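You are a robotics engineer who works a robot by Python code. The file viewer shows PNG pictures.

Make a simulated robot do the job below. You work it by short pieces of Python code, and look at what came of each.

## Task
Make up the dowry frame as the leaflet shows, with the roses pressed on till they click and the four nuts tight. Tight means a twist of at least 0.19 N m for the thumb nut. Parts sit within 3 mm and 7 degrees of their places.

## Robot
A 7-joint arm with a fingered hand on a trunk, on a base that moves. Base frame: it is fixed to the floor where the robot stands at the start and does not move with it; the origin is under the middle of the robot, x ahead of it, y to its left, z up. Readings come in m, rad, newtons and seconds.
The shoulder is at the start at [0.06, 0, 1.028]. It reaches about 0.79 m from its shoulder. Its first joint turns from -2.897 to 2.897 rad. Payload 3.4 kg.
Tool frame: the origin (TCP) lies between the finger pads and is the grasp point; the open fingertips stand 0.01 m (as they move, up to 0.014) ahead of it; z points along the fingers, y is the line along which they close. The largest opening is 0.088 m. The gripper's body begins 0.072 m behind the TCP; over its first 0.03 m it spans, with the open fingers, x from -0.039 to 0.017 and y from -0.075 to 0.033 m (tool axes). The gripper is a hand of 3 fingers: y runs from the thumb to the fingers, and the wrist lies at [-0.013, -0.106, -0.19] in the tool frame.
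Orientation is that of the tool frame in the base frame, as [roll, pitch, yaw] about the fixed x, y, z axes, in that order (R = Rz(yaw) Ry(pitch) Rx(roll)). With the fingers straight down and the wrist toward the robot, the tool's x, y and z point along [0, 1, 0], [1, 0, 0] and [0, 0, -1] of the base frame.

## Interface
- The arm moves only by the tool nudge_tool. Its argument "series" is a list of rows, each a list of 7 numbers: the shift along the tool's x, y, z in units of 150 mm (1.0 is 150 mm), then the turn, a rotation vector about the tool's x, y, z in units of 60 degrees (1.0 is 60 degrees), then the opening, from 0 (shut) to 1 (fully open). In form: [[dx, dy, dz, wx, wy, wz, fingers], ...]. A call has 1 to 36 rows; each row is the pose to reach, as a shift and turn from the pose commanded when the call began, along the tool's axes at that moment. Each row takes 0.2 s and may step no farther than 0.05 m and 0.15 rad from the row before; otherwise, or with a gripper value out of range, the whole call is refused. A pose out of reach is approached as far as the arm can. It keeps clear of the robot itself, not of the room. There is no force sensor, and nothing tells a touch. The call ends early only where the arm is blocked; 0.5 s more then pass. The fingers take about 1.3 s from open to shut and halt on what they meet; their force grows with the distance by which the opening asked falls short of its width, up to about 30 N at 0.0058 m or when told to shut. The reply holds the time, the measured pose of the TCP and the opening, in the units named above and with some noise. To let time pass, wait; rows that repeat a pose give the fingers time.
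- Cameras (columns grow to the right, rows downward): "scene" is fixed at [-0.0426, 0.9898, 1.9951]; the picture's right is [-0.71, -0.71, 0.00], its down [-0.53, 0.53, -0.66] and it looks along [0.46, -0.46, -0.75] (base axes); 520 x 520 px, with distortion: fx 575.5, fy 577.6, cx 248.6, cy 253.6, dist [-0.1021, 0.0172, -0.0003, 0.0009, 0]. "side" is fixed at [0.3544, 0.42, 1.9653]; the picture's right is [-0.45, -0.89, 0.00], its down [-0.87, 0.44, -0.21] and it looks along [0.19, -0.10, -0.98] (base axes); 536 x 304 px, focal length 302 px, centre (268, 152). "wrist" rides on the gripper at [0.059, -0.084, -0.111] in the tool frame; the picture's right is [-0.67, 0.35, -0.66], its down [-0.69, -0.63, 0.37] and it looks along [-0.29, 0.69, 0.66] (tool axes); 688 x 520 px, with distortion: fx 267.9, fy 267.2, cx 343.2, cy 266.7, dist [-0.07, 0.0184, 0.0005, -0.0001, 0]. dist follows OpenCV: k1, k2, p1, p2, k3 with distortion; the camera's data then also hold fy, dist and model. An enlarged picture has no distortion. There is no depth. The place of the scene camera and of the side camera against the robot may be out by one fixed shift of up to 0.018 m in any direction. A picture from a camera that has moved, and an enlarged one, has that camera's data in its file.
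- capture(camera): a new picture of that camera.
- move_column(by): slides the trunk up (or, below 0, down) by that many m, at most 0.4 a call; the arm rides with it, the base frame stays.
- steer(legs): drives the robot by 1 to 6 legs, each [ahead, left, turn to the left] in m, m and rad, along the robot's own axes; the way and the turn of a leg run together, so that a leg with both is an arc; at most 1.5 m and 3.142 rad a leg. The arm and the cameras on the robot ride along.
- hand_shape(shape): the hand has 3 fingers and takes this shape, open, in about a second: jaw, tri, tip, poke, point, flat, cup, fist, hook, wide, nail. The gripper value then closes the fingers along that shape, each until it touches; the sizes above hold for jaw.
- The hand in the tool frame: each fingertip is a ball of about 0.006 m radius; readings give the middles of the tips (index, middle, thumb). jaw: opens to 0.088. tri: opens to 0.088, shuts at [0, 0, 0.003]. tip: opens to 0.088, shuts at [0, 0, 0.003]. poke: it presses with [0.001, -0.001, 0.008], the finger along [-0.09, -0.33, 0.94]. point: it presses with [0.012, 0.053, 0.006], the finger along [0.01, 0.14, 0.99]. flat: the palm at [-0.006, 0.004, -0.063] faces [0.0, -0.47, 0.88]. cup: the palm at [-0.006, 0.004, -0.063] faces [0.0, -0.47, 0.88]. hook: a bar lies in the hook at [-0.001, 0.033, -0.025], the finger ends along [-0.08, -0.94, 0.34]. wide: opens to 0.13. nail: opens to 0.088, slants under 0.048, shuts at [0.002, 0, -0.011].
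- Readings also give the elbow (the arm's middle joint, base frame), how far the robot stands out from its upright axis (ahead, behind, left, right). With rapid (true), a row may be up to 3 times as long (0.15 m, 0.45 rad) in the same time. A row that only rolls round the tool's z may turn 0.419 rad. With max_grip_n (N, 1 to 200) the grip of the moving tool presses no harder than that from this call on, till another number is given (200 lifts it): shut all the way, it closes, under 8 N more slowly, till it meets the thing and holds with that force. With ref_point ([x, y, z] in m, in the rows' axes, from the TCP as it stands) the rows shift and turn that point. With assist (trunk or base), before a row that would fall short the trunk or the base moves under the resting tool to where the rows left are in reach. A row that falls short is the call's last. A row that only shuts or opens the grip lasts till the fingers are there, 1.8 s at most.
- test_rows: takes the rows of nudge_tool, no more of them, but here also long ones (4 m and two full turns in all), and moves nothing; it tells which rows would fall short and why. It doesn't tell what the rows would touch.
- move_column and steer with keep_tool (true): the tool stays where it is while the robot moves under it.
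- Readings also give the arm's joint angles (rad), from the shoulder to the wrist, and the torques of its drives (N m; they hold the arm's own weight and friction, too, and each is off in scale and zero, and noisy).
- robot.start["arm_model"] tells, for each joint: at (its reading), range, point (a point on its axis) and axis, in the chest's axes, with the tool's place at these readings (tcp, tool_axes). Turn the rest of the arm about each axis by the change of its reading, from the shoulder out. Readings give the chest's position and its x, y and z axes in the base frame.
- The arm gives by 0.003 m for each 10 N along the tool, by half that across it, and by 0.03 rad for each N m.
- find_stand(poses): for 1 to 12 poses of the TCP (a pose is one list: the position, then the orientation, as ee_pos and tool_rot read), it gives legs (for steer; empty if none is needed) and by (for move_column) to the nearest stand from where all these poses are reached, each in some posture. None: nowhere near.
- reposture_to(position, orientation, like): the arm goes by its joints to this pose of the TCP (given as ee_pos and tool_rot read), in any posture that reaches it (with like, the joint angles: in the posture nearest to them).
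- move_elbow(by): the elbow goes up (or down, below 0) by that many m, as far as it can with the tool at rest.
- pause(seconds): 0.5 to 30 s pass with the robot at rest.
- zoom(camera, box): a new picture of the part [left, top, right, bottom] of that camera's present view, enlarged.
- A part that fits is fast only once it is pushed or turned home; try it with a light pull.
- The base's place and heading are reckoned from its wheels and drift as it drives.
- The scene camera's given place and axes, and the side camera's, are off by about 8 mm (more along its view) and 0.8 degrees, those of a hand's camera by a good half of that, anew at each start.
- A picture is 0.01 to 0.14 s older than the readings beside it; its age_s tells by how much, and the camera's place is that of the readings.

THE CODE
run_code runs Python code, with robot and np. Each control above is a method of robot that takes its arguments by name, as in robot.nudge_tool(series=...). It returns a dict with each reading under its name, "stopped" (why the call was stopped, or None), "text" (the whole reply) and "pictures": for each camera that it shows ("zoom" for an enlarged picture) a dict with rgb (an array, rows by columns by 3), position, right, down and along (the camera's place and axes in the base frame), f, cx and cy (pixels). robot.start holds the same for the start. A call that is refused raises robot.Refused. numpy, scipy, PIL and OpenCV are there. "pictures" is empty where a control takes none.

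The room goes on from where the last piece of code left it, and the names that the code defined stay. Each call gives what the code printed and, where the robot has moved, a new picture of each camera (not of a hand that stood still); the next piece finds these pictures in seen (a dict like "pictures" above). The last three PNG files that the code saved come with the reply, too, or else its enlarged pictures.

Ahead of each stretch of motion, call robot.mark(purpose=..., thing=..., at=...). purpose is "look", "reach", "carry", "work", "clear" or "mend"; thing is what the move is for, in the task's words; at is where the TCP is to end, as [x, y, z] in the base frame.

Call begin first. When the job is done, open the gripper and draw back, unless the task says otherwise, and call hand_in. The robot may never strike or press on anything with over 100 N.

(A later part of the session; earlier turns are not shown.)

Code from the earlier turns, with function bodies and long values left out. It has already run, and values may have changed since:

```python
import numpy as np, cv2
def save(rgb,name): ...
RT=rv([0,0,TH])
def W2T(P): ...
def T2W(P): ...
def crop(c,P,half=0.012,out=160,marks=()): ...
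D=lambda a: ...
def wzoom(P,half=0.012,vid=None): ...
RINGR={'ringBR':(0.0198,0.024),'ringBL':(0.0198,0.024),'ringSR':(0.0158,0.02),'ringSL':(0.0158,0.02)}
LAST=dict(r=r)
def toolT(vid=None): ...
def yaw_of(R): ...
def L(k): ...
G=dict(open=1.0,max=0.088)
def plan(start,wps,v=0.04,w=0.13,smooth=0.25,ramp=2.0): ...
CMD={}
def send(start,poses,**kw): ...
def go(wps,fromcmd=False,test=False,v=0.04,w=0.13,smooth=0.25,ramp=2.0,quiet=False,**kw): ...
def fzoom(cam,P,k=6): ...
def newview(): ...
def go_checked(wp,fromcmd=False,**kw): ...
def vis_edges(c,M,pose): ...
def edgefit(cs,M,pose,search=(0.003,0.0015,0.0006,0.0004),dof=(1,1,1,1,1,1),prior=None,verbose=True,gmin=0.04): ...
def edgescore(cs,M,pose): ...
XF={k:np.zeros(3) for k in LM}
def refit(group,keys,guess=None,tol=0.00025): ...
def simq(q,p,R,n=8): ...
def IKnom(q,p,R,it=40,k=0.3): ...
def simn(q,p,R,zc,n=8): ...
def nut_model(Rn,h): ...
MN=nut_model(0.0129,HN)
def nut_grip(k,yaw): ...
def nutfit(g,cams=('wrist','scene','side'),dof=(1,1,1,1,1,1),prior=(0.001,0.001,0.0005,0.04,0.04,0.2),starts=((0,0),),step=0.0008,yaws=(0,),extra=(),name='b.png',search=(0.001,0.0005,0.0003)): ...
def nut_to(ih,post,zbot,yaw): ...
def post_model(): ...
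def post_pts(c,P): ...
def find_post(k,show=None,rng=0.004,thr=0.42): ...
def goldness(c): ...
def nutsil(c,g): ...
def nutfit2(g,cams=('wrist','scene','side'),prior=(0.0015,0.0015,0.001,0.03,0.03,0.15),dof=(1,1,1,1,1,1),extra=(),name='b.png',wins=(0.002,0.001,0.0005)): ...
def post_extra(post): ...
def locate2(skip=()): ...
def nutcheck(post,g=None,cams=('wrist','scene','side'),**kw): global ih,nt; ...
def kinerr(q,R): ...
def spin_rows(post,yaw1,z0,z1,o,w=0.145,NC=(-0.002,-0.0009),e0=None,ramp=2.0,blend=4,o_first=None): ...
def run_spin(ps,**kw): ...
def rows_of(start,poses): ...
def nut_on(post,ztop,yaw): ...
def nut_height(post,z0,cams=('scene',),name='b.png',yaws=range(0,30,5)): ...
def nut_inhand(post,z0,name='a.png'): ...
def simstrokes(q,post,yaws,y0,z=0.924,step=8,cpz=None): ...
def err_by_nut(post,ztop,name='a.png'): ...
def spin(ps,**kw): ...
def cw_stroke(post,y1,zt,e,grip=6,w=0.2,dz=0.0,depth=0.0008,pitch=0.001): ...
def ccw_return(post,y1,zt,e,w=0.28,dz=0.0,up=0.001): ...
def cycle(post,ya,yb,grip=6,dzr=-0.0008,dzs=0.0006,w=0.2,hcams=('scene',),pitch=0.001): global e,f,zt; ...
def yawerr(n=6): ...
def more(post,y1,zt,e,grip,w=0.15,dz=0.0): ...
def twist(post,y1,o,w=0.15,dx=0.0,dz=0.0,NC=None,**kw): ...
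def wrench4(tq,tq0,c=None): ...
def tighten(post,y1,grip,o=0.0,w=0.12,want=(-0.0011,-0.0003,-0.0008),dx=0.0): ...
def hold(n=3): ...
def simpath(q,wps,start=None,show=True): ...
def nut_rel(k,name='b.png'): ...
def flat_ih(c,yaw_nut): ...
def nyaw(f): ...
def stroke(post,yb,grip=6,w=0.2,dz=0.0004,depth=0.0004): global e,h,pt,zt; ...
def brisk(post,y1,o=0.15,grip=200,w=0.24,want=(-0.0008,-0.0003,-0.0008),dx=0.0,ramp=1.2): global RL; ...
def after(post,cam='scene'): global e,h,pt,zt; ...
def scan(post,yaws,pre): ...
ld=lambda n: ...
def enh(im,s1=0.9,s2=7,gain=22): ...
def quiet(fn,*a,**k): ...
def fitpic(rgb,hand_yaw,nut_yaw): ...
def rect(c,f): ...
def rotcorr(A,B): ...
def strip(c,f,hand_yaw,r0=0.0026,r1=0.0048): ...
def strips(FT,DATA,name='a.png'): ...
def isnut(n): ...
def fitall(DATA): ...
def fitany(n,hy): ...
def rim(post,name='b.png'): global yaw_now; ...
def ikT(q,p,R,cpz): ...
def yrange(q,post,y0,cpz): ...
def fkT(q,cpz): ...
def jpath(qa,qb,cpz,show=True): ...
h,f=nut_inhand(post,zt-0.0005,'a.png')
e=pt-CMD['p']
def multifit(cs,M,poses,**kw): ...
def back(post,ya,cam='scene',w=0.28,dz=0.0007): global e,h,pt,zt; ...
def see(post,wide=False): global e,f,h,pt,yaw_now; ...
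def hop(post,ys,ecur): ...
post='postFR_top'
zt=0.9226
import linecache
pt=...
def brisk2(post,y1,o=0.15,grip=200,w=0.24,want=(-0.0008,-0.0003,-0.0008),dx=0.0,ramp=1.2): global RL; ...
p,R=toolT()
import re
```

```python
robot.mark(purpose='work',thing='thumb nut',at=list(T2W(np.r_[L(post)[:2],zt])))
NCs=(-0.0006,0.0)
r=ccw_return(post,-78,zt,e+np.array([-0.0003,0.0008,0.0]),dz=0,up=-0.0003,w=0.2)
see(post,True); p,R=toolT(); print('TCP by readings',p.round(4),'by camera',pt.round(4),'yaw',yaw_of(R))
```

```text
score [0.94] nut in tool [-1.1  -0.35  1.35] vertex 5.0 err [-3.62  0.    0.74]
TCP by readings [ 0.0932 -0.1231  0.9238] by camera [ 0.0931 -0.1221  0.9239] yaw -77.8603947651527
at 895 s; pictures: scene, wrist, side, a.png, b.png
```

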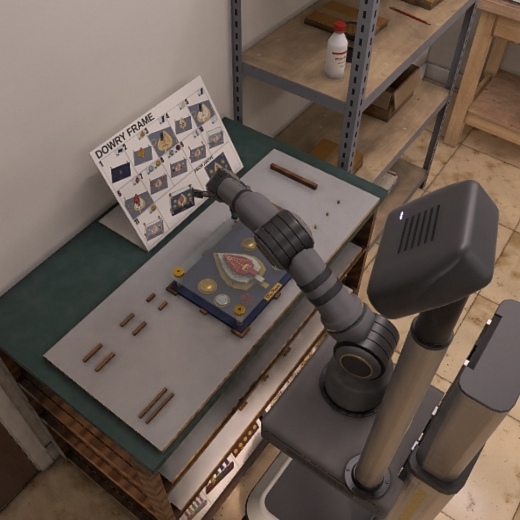

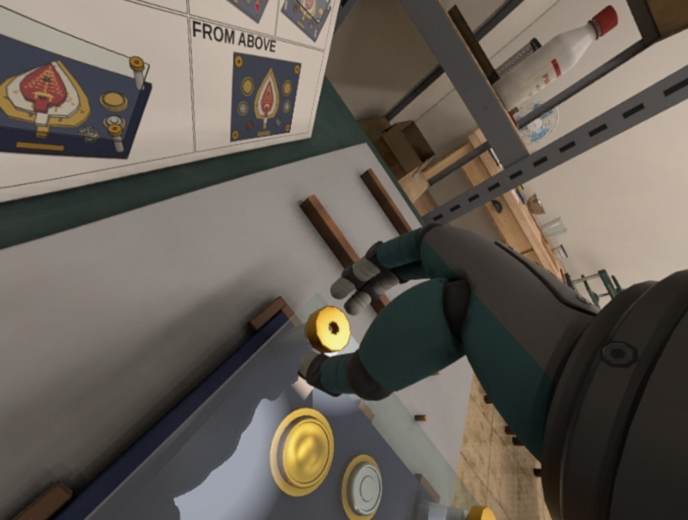

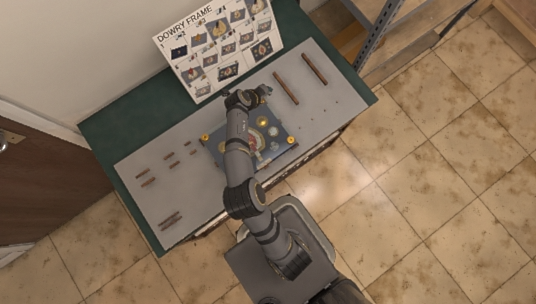

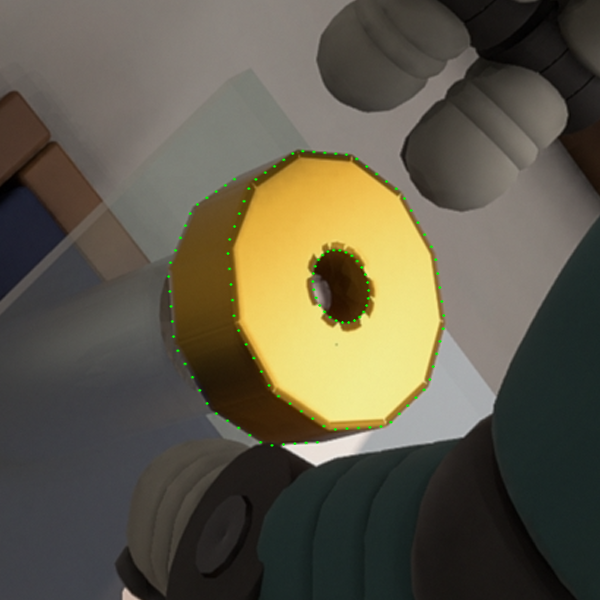

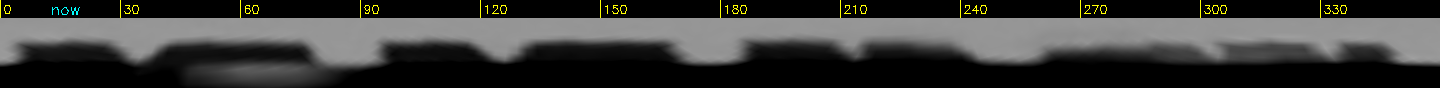

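```python
h=(np.array([-0.0005,-0.0009,0.0003]),h[1]); p,R=toolT(); pt=np.r_[L(post)[:2],zt]-R@h[0]; e=pt-CMD['p']
brisk2(post,-108,o=0.0,want=(-0.0002,0.0,-0.0006),dx=0.0); print('gap',RL['finger_gap'])
refit('board',list(RINGR)); see(post,True)
```

```text
centre by [-0.49  0.81 -0.9 ]
rows 3
loaded: t 897.6 tips [[0.0089, 0.0112, 0.0024], [-0.0105, 0.0135, 0.0025], [-0.0052, -0.0149, 0.0018]] tq [2.41, -11.23, -3.57, -2.9, -0.48, 1.2, -0.05]
open: t 899.1 tq [1.1, -12.45, -3.13, -4.48, -0.42, -0.04, -0.04]
F tool [ 4.7 -1.2 -0.8] twist on hand 0.168 +- 0.069 res [-0.14 -0.23  0.04  0.31 -0.04 -0.1   0.  ]
gap 0.0136
score [0.99] nut in tool [-0.19  0.1  -0.79] vertex 3.2 err [-4.08 -0.57 -0.63]
at 899 s; pictures: scene, wrist, side, a.png, b.png
```

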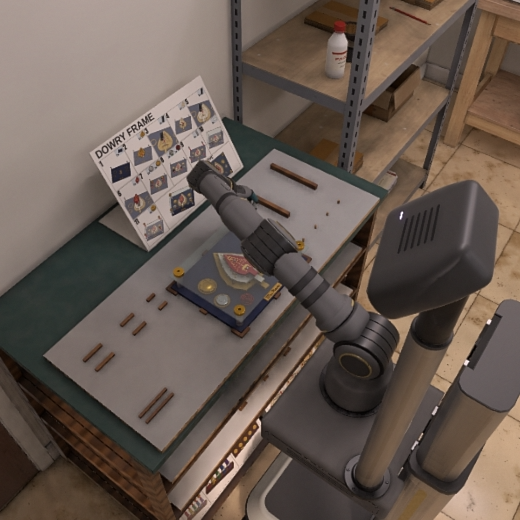

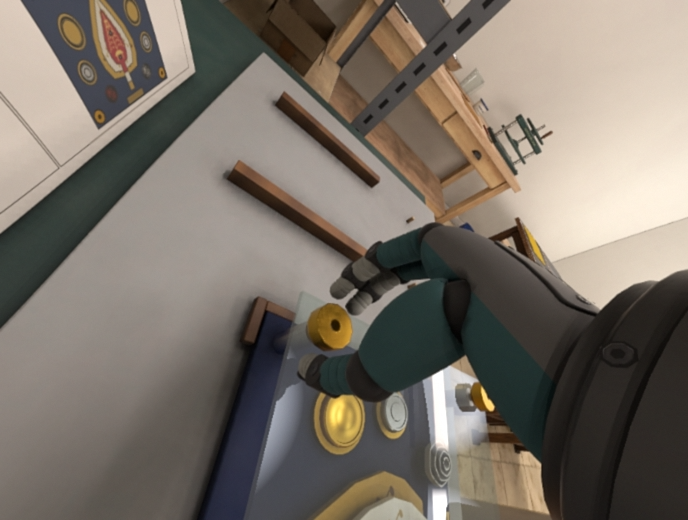

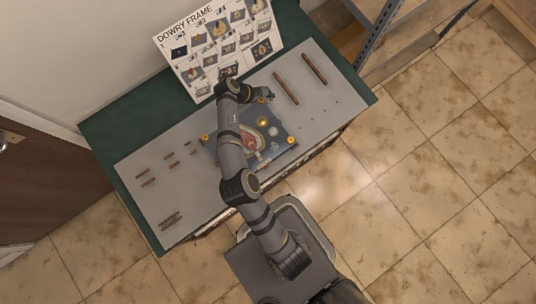

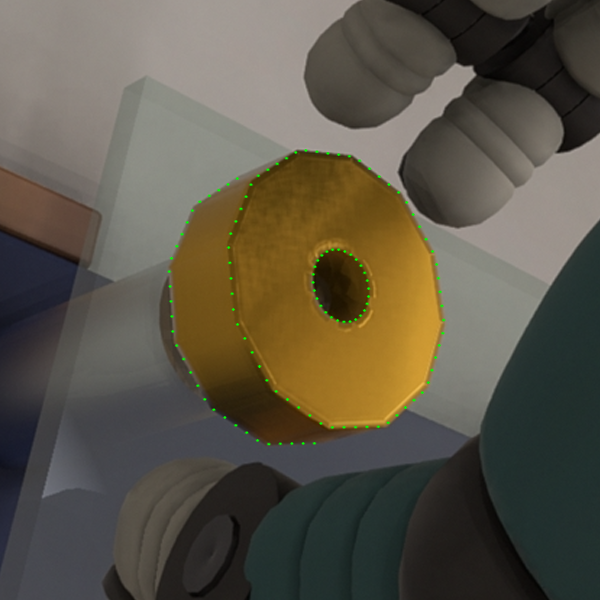

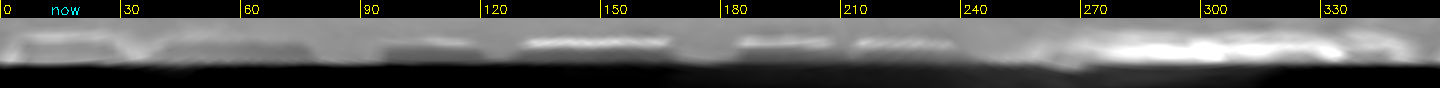

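```python
NCs=(-0.0009,0.0)
r=ccw_return(post,-48,zt,e+np.array([0.0,0.0005,0.0005]),dz=0,up=-0.0005,w=0.24)
see(post,True); p,R=toolT(); print('TCP by readings',p.round(4),'by camera',pt.round(4),'yaw',yaw_of(R),LAST['r']['joint torques'])
```

```text
score [0.95] nut in tool [-0.17 -0.71 -0.41] vertex 4.6 err [-4.14 -0.96 -0.06]
TCP by readings [ 0.0915 -0.1212  0.9243] by camera [ 0.0926 -0.1224  0.9222] yaw -48.21564604241107 [1.45, -10.68, -1.25, -4.82, -0.13, -0.43, -0.05]
at 901 s; pictures: scene, wrist, side, a.png, b.png
```

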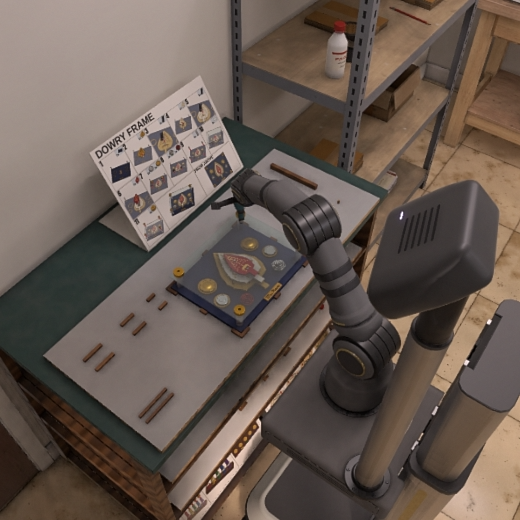

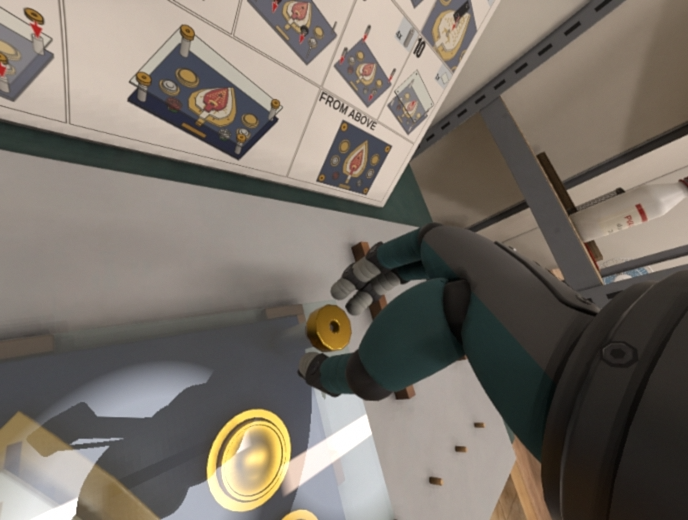

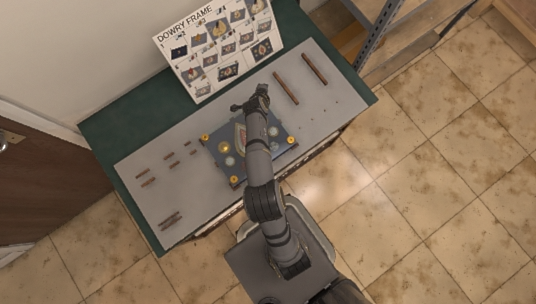

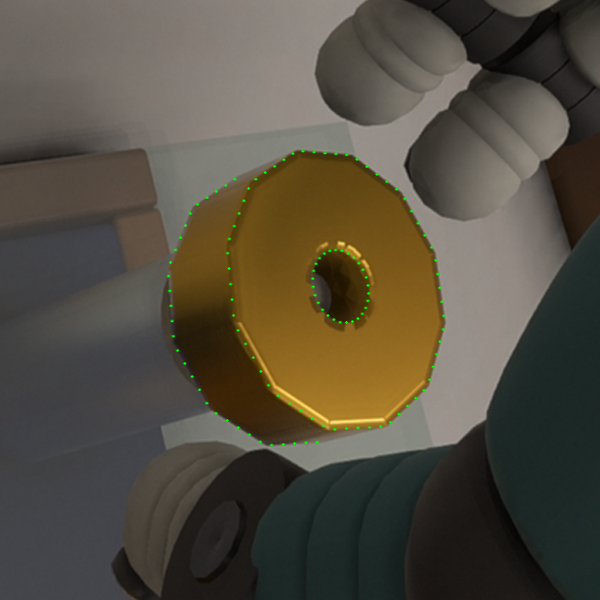

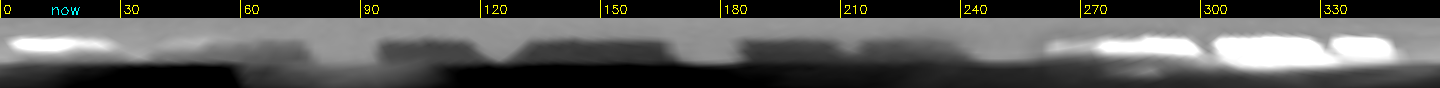

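```python
TW=[]
def brisk3(post,y1,o=0.0,grip=200,w=0.24,want=(-0.0008,0,-0.0006),dx=0.0,ramp=1.0):
    global RL
    p0=CMD['p'].copy(); R0=CMD['R']; p,R=toolT(); d=R@(h[0]-np.array(want)); print('centre by',(d*1000).round(2))
    z0=p0[2]+e[2]; ps,Qs,d0=spin_rows(post,y1,z0,z0,o,e0=e,w=w,blend=1e9,NC=tuple(h[0][:2]),ramp=ramp); n=len(ps); print('rows',n)
    ps=[(pp+RR@(R.T@d)+RR[:,0]*dx*(i+1)/n,RR,oo) for i,(pp,RR,oo) in enumerate(ps)]
    RL=run_spin([(p0+d,R0,0.32),(p0+d,R0,o)]+ps,max_grip_n=grip)
    p1=CMD['p'].copy(); R1=CMD['R']; th=RL['fingertips'][2]; cl=wzoom(nut_on(post,zt,0)[0]-[0,0,0.005],0.035); save(cl['rgb'],'c.png')
    if th[1]>-0.009:
        s=np.sign(th[0]); print('thumb slid off'); p2=p1+R1@np.array([s*0.014,0.009,0]); send((p1,R1,o),[((p1+p2)/2,R1,o),(p2,R1,o),(p2,R1,0.6)])
    else: send((p1,R1,o),[(p1,R1,0.42)])
    r=LAST['r']; newview(); TW.append((post,RL,r,cl))
    print('loaded: t',RL['t'],'gap',RL['finger_gap'],'tips',RL['fingertips'],'tq',RL['joint torques']); print('open: t',r['t'],'tq',r['joint torques'])
    wrench4(RL['joint torques'],r['joint torques'])
brisk3(post,-110,o=0.0,w=0.3,want=(-0.0007,0.0,-0.0006),dx=0.0006)
refit('board',list(RINGR)); see(post,True)
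```

```text
centre by [-0.08  0.88 -0.19]
rows 4
loaded: t 903.7 gap 0.0172 tips [[0.0019, 0.0141, 0.0024], [-0.0096, 0.0152, 0.0018], [-0.0068, -0.0144, 0.0007]] tq [0.65, -12.47, -2.68, -3.36, 0.0, 0.92, 0.11]
open: t 905.2 tq [1.16, -12.55, -3.11, -4.37, -0.43, -0.05, -0.01]
F tool [3.9 1.8 0.4] twist on hand 0.323 +- 0.069 res [ 0.05  0.11  0.1  -0.14 -0.05  0.05  0.  ]
score [0.97] nut in tool [-1.31  0.33 -1.17] vertex 14.5 err [-4.04 -0.74 -0.67]
at 905 s; pictures: scene, wrist, side, c.png, a.png, b.png
```

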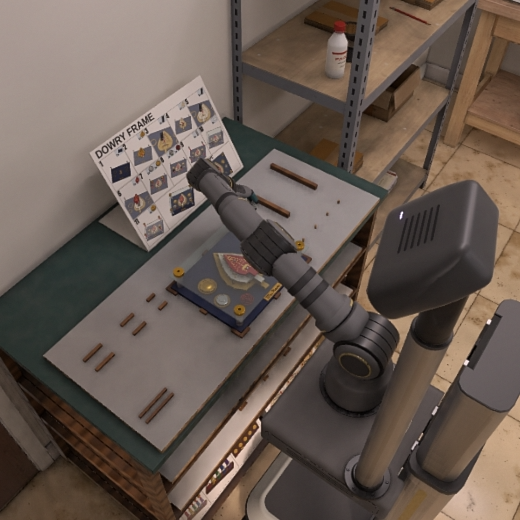

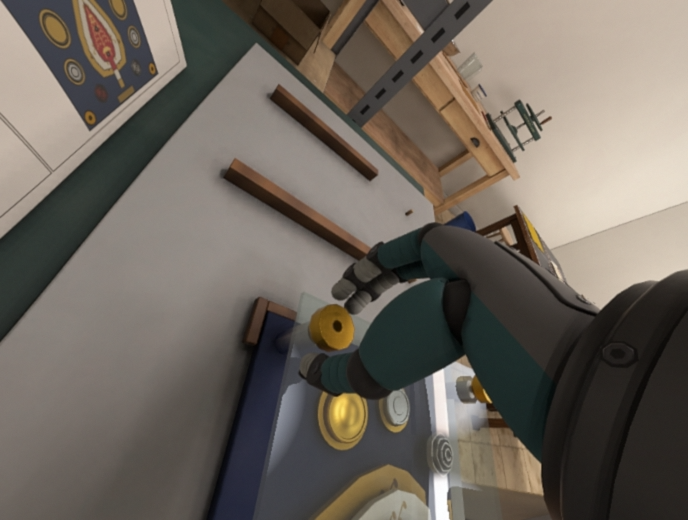

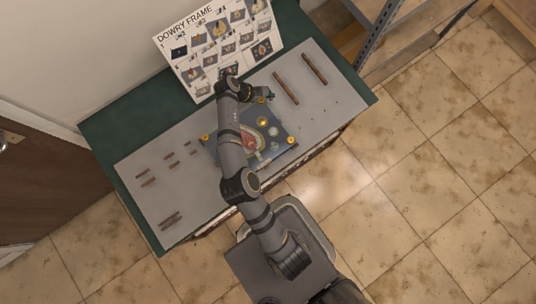

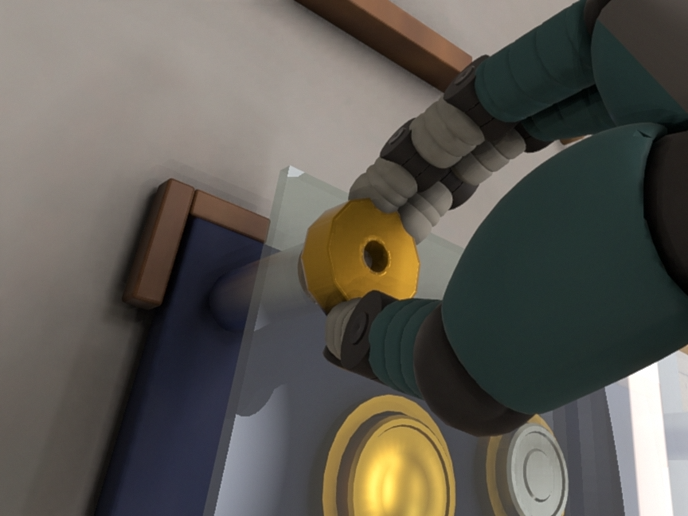

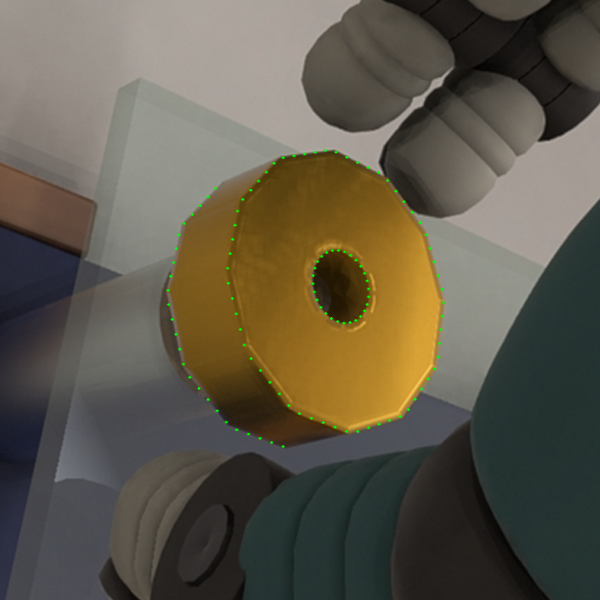

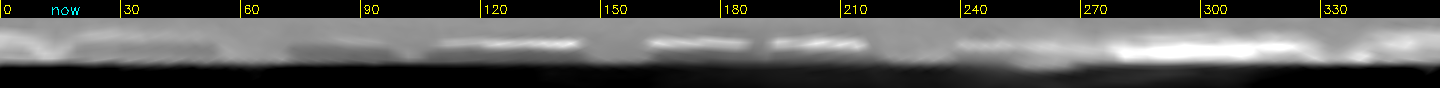

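```python
def hop2(post,ys,ecur,span=62,run=True):
    p0=CMD['p'].copy(); y0=G['yaw']; pt=np.r_[L(post)[:2],zt+0.0005]-D(ys)@np.r_[NCs,0]
    u=(pt-p0)*[1,1,0]; u/=np.linalg.norm(u)
    wp=[(p0+[0,0,0.028],D(y0),0.48),(np.r_[(p0+pt)[:2]/2,0.968],D((y0+ys)/2),0.48),(pt-ecur-0.004*u+[0,0,0.03],D(ys),0.48),(pt-ecur,D(ys),0.46)]
    ps=plan((CMD['p'],CMD['R'],G['open']),wp,0.04,0.13,0.25,2.0)
    t=robot.test_rows(series=rows_of((CMD['p'],CMD['R'],0),ps+[(pt-ecur,D(ys-span*k/4),0.2) for k in(1,2,3,4)]))['text']
    if not run: return t.split('\n')[0][:200]
    assert 'every row is in reach' in t,t
    robot.mark(purpose='reach',thing='thumb nut',at=list(T2W(pt-[0,0,0.001])))
    go(wp,fromcmd=True,v=0.04,w=0.13); G['yaw']=ys; see(post,True)
post='postFL_top'; zt=0.9226; NCs=(-0.0007,0.0)
t=hop2(post,-39,np.array([-0.0038,0.0,0.0]),run=False); print(t)
if 'every row is in reach' in t: hop2(post,-39,np.array([-0.0038,0.0,0.0]))
else: print([(ys,hop2(post,ys,np.array([-0.0038,0.0,0.0]),run=False)) for ys in(-9,-69)])
```

```text
every row is in reach
t 908.2 tool [0.0904 0.123  0.9222] yaw -39.02 z [-0.004 -0.006 -1.   ] | err mm [-5.94  0.43 -0.86] mrad [-6.   3.9 -0.3] gap 0.041 q [-0.65  0.47 -0.57  1.82 -0.48  0.53  1.23] tips [[0.0048, 0.0266, 0.003], [-0.0098, 0.0257, 0.003], [0.0002, -0.0271, 0.0027]]
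score [0.97] nut in tool [-0.31  0.94 -0.9 ] vertex 12.5 err [-4.78  0.29 -1.4 ]
at 908 s; pictures: scene, wrist, side, a.png, b.png
```

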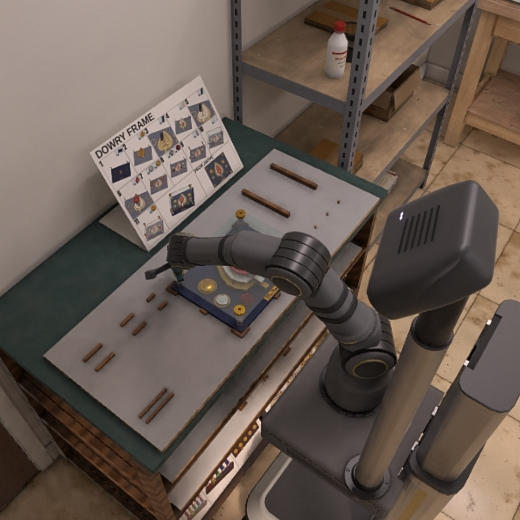

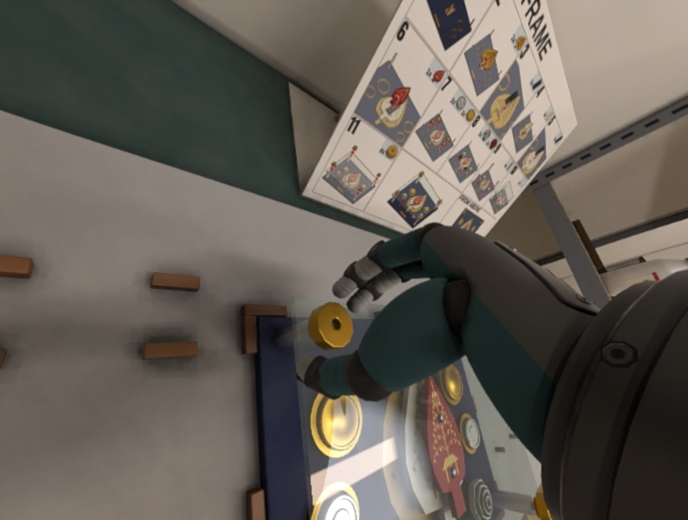

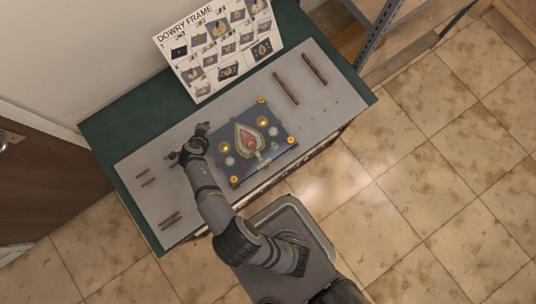

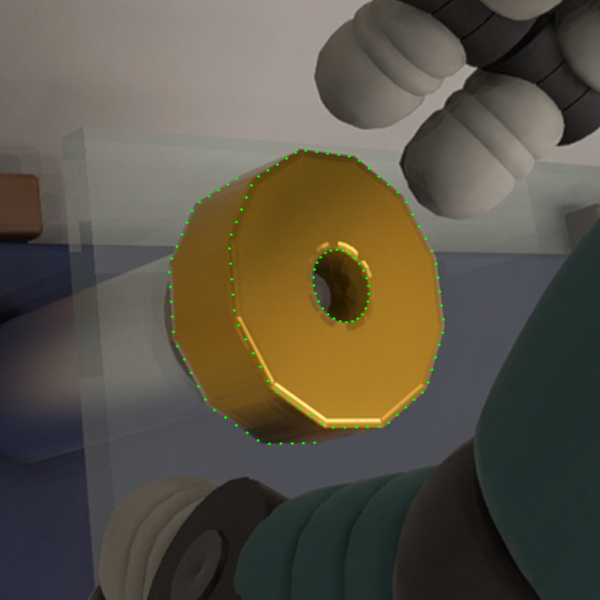

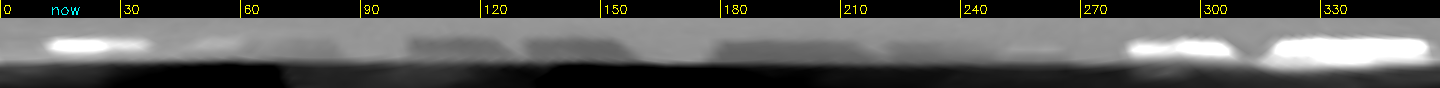

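```python
robot.mark(purpose='work',thing='thumb nut',at=list(T2W(np.r_[L(post)[:2],zt])))
brisk3(post,-101,o=0.0,w=0.3,want=(-0.0007,0.0,-0.0006),dx=0.0005)
refit('board',list(RINGR)); see(post,True)
```

```text
centre by [ 0.98 -0.29  0.29]
rows 5
loaded: t 911.1 gap 0.0114 tips [[0.0088, 0.0121, 0.0021], [-0.008, 0.0122, 0.0031], [-0.0074, -0.0134, 0.001]] tq [1.82, -12.31, -3.51, -5.64, -0.66, -1.03, 0.33]
open: t 912.5 tq [1.04, -12.17, -2.79, -4.25, -0.42, 0.08, -0.03]
F tool [-6.1  0.2 -0.7] twist on hand 0.219 +- 0.067 res [-0.03 -0.13 -0.02  0.13  0.01 -0.05  0.  ]
board moved by 0.96 mm -> [ -5.3    8.51 -12.49] n 7 res 0.00011
score [0.95] nut in tool [-1.   -0.37 -1.36] vertex 17.6 err [-3.98 -0.47 -2.29]
at 913 s; pictures: scene, wrist, side, c.png, a.png, b.png
```

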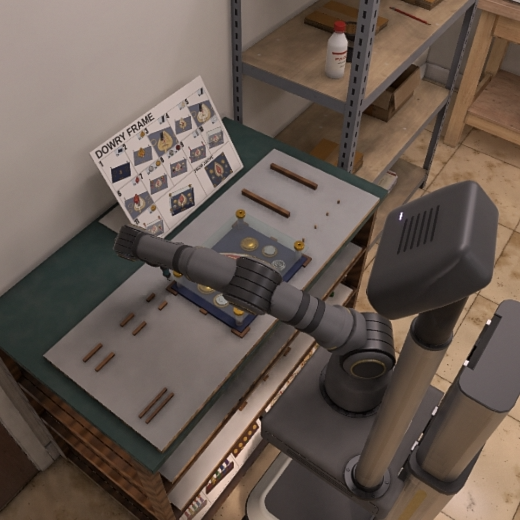

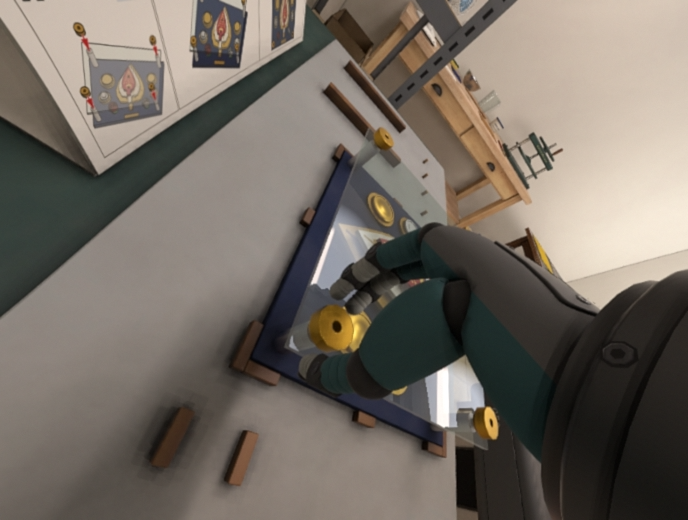

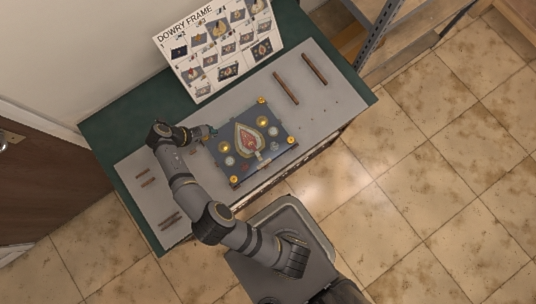

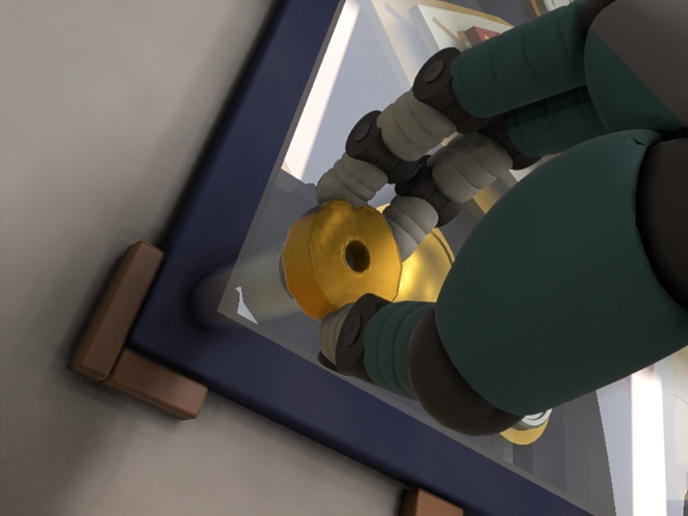

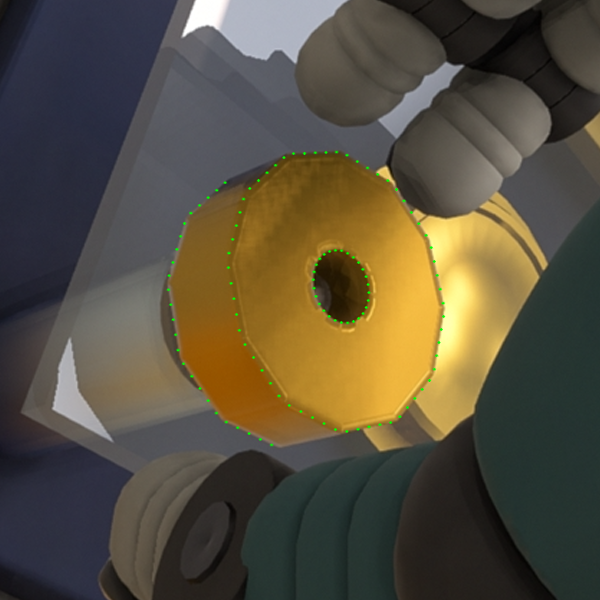

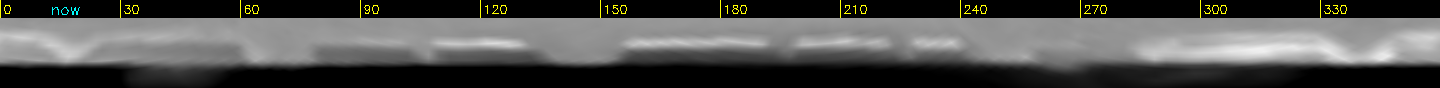

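```python
post='postNL_top'
t=hop2(post,-84,np.array([-0.0038,-0.0005,-0.0005]),run=False); print(t)
if 'every row is in reach' in t: hop2(post,-84,np.array([-0.0038,-0.0005,-0.0005]))
else: print([(ys,hop2(post,ys,np.array([-0.0038,0.0,0.0]),run=False)) for ys in(-54,-114)])
```

```text
every row is in reach
t 914.5 tool [-0.0912  0.1215  0.9227] yaw -84.12 z [ 0.    -0.003 -1.   ] | err mm [-3.6  -0.99 -0.88] mrad [-2.8 -0.  -2.1] gap 0.0406 q [-1.08  0.11 -0.71  2.26 -0.63  1.08  2.22] tips [[0.0048, 0.0256, 0.0039], [-0.0085, 0.0262, 0.0037], [-0.0003, -0.0276, 0.0023]]
score [0.94] nut in tool [-0.31 -0.98  0.9 ] vertex 30.0 err [-4.09 -1.51 -0.1 ]
at 915 s; pictures: scene, wrist, side, a.png, b.png
```

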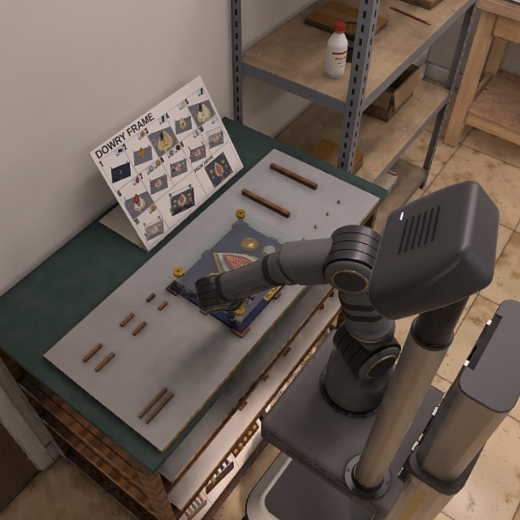

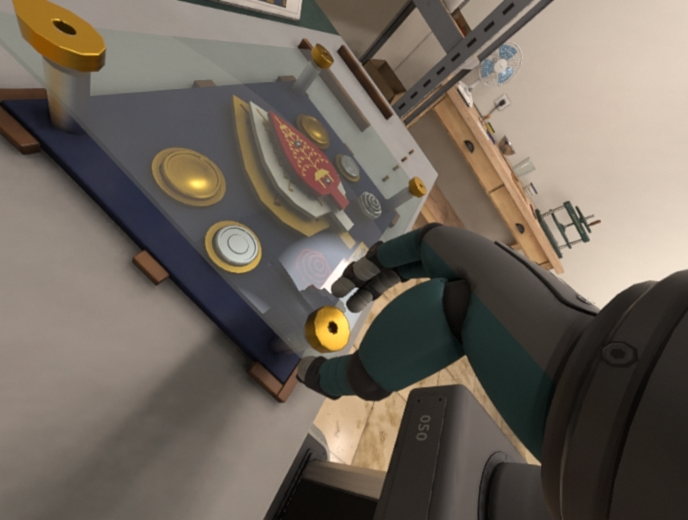

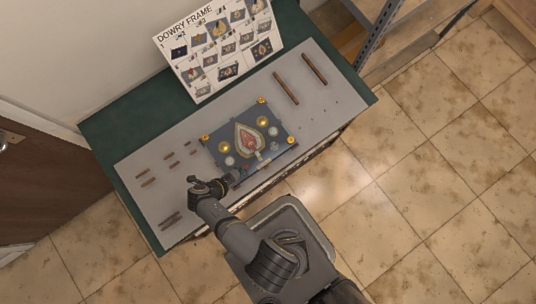

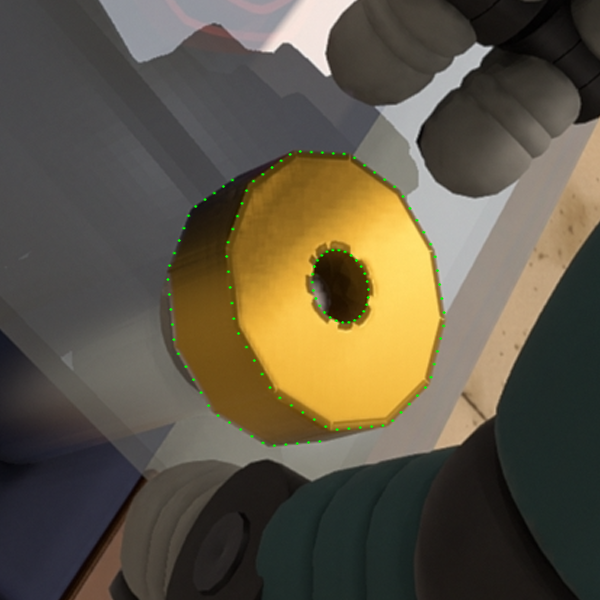

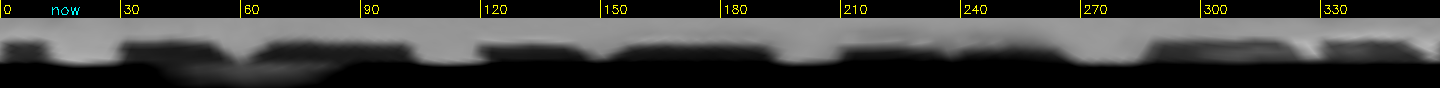

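```python
robot.mark(purpose='work',thing='thumb nut',at=list(T2W(np.r_[L(post)[:2],zt])))
brisk3(post,-146,o=0.0,w=0.3,want=(-0.0007,0.0,-0.0005),dx=0.0006)
refit('board',list(RINGR)); see(post,True)
```

```text
centre by [ 0.29  1.01 -1.4 ]
rows 5
thumb slid off
loaded: t 917.3 gap 0.0075 tips [[0.0056, 0.0031, 0.0009], [-0.0075, 0.0112, 0.0032], [0.0045, 0.0006, -0.0032]] tq [-2.74, -8.91, 1.9, -5.9, 2.92, 0.41, -0.29]
open: t 918.9 tq [0.99, -7.43, -2.1, -3.95, -0.27, 0.32, -0.01]
F tool [11.6  8.9  0.7] twist on hand 0.21 +- 0.064 res [-0.48 -0.12  0.22  0.16 -0.16 -0.06  0.01]
board too few features 0
score [0.11] nut in tool [-11.58  -9.25  -1.8 ] vertex 6.9 err [-6.42  1.36 -1.38]
at 919 s; pictures: scene, wrist, side, c.png, a.png, b.png
```

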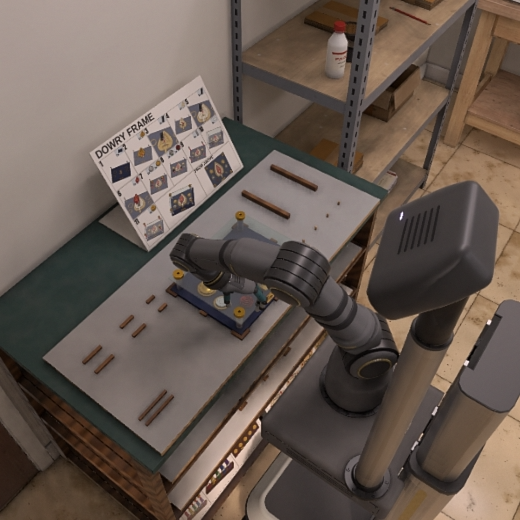

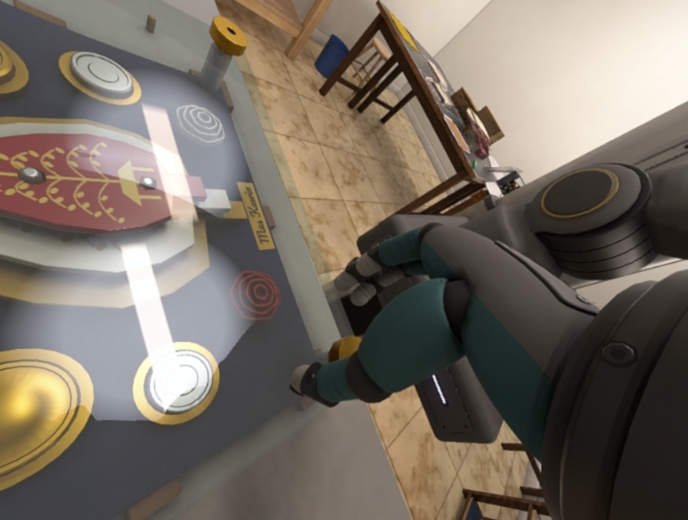

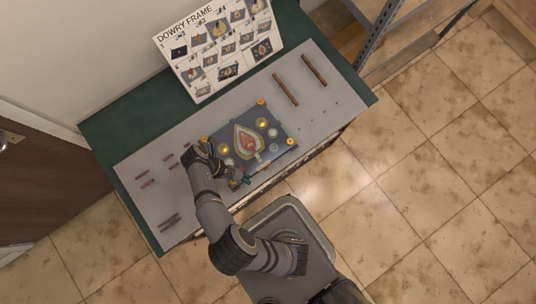

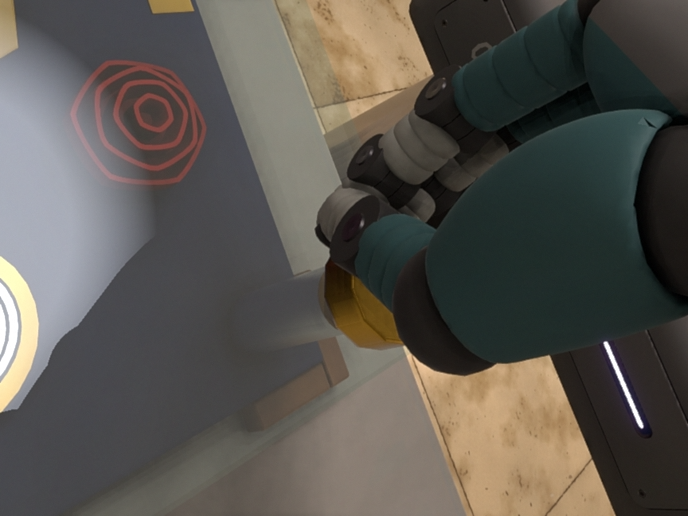

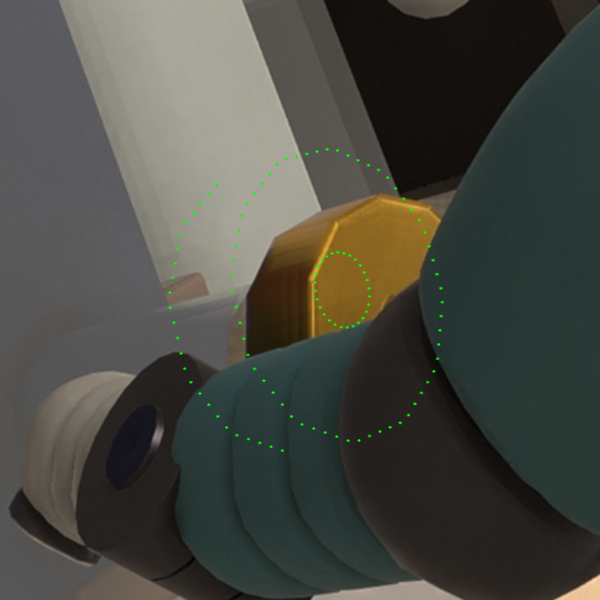

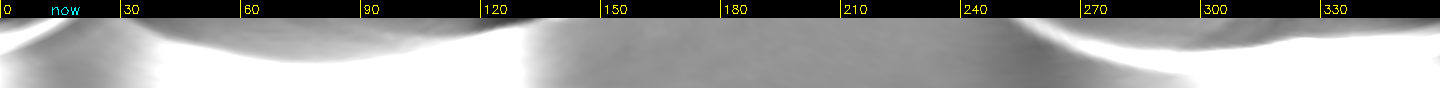

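```python
print(RINGR.keys()); x0=XF[list(RINGR)[0]].copy(); print(x0)
p,R=toolT(); print('push dir (T)',-R[:,0].round(2),'world',(RT@-R[:,0]).round(2))
for pk in('postNL_top','postNR_top','postFR_top','postFL_top'):
    g0=nut_on(pk,0.9226,0); cs=[fzoom(cam,g0[0]-[0,0,0.005]) for cam in('scene','side')]
    res=[]
    for c in cs[:1]:
        for a in range(-9,4,2):
            for b in range(-7,8,2):
                try: o=edgefit([c],MN,(g0[0]+RT@[a*0.001,b*0.001,0],g0[1]),verbose=False,search=(0.0012,0.0005),dof=(1,1,0,0,0,1),prior=[0.003,0.003,0.0003,0.01,0.01,0.3]); res.append((edgescore([c],MN,o).sum(),o))
                except ValueError: pass
    if res:
        s,o=max(res,key=lambda t:t[0]); print(pk,round(s,2),((W2T(o[0])-W2T(g0[0]))*1000).round(2),'world',((o[0]-g0[0])*1000).round(2))
```

```text
dict_keys(['ringBR', 'ringBL', 'ringSR', 'ringSL'])
[-0.00530414  0.00851093 -0.01249096]
push dir (T) [-0.56  0.83 -0.  ] world [-0.67  0.74 -0.  ]
postNL_top 0.98 [-4.41  4.69  0.  ] world [-5.04  4.    0.  ]
postNR_top 0.23 [-5.26  6.76  0.  ] world [-6.18  5.93  0.  ]
postFR_top 0.98 [-3.25  5.44  0.  ] world [-4.    4.92  0.  ]
postFL_top 0.98 [-4.34  5.4   0.  ] world [-5.08  4.71  0.  ]
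at 919 s; pictures: 5268_zoom.png, 5269_zoom.png, 5270_zoom.png
```

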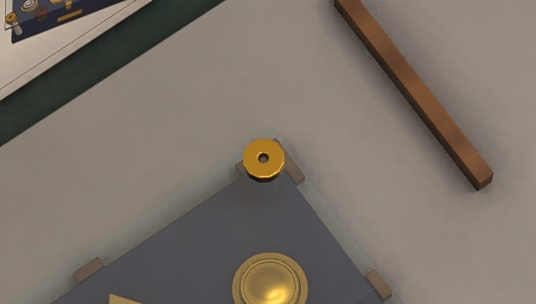

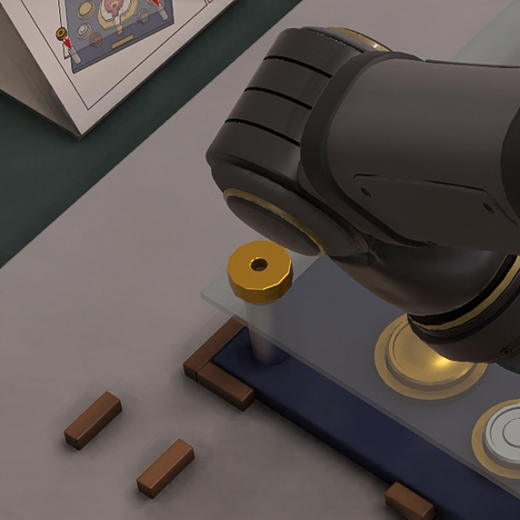

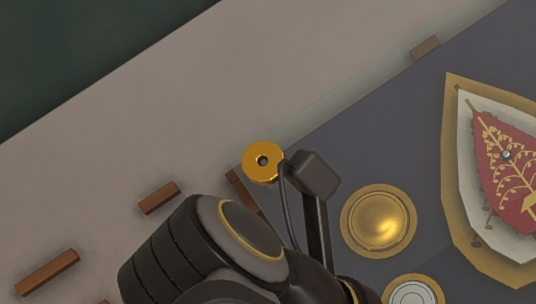

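```python
refit('board',list(RINGR),guess=x0+[-0.0045,0.0044,0.0044])
for pk in('postNL_top','postFL_top','postFR_top'):
    g0=nut_on(pk,0.9226,0); c=fzoom('scene',g0[0]-[0,0,0.005]); res=[]
    for y in range(0,30,3):
        try: o=edgefit([c],MN,nut_on(pk,0.9226,y),verbose=False,search=(0.0008,0.0004,0.0003),dof=(1,1,1,0,0,1),prior=[0.0005,0.0005,0.0003,0.01,0.01,0.2]); res.append((edgescore([c],MN,o).sum(),nyaw(o),o))
        except ValueError: pass
    o=max(res,key=lambda t:t[0])[2]; print(pk,[(round(float(a),1),round(float(s),2)) for s,a,_ in res],((o[0]-g0[0])*1000).round(2))
    if pk==post: save(crop(c,o[0]-[0,0,0.004],0.03,700,[(o[0]+vis_edges(c,MN,o)[0]@o[1].T,(0,255,0))]),'a.png')
p,R=toolT(); print('nut in tool by readings',(R.T@(np.r_[L(post)[:2],zt]-p)*1000).round(1),'err',((p-CMD['p'])*1000).round(1),G)
```

```text
board moved by 5.06 mm -> [-9.93 13.   -8.  ] n 6 res 0.0001
postNL_top [(23.1, 0.96), (1.6, 0.96), (12.3, 0.97), (16.1, 0.99), (16.7, 0.99), (17.0, 0.99), (17.0, 0.99), (17.2, 0.99), (18.1, 0.99), (19.6, 0.99)] [ 0.06 -0.    0.02]
postFL_top [(18.3, 0.98), (21.1, 0.98), (16.0, 0.98), (17.6, 0.98), (18.0, 0.98), (18.3, 0.98), (18.4, 0.98), (18.4, 0.98), (18.5, 0.98), (18.2, 0.98)] [-0.13 -0.1  -0.05]
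postFR_top [(12.8, 0.98), (12.5, 0.98), (12.6, 0.98), (12.5, 0.98), (12.5, 0.98), (12.6, 0.98), (12.6, 0.98), (12.8, 0.98), (13.3, 0.98), (13.0, 0.98)] [-0.05  0.02 -0.12]
nut in tool by readings [-20.9  -6.7  -0.7] err [-3.6 -0.3 -0.3] {'open': 0.6, 'max': 0.088, 'yaw': -146, 'yaw_next': -146}
at 919 s; pictures: a.png
```

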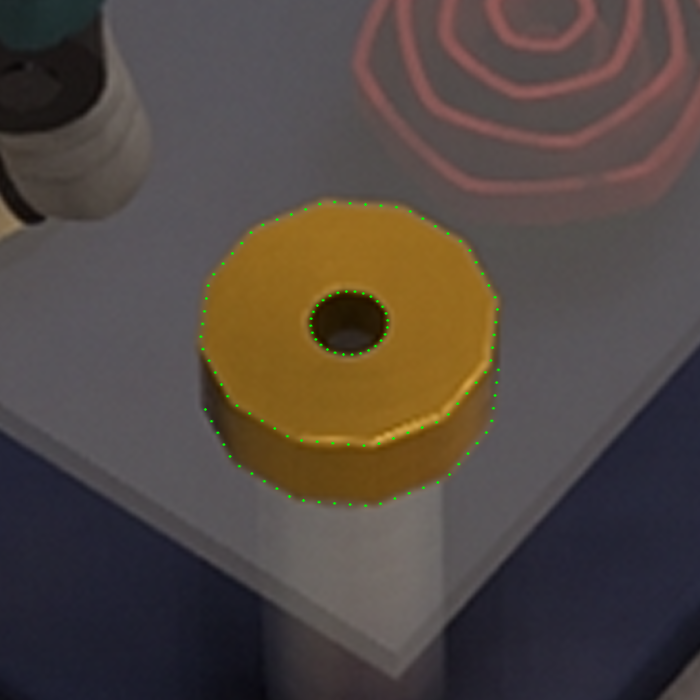

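```python
p0=CMD['p'].copy(); ecur=np.array([-0.0036,-0.0005,0.0]); ym=-128
pm=np.r_[L(post)[:2],zt]-D(ym)@np.array([0.002,0.003,0.021])-ecur
robot.mark(purpose='clear',thing='thumb nut',at=list(T2W(pm+ecur)))
go_checked([(p0+[0,0,0.016],D(-143),0.6),(pm,D(ym),0.55)],fromcmd=True,v=0.03,w=0.13); G['yaw']=ym
see(post,True)
```

```text
t 920.3 tool [-0.0918  0.1253  0.9438] yaw -128.15 z [-0.    -0.006 -1.   ] | err mm [-3.6  -0.69  0.24] mrad [-5.8  0.4 -2.6] gap 0.0478 q [-0.96  0.35 -0.74  1.95 -0.18  1.44  2.5 ] tips [[0.0056, 0.0296, 0.0034], [-0.0093, 0.0305, 0.0033], [-0.0006, -0.0303, 0.0013]]
score [0.97] nut in tool [ 1.81  2.54 19.77] vertex 16.3 err [-3.72 -0.86 -1.25]
at 920 s; pictures: scene, wrist, side, a.png, b.png
```

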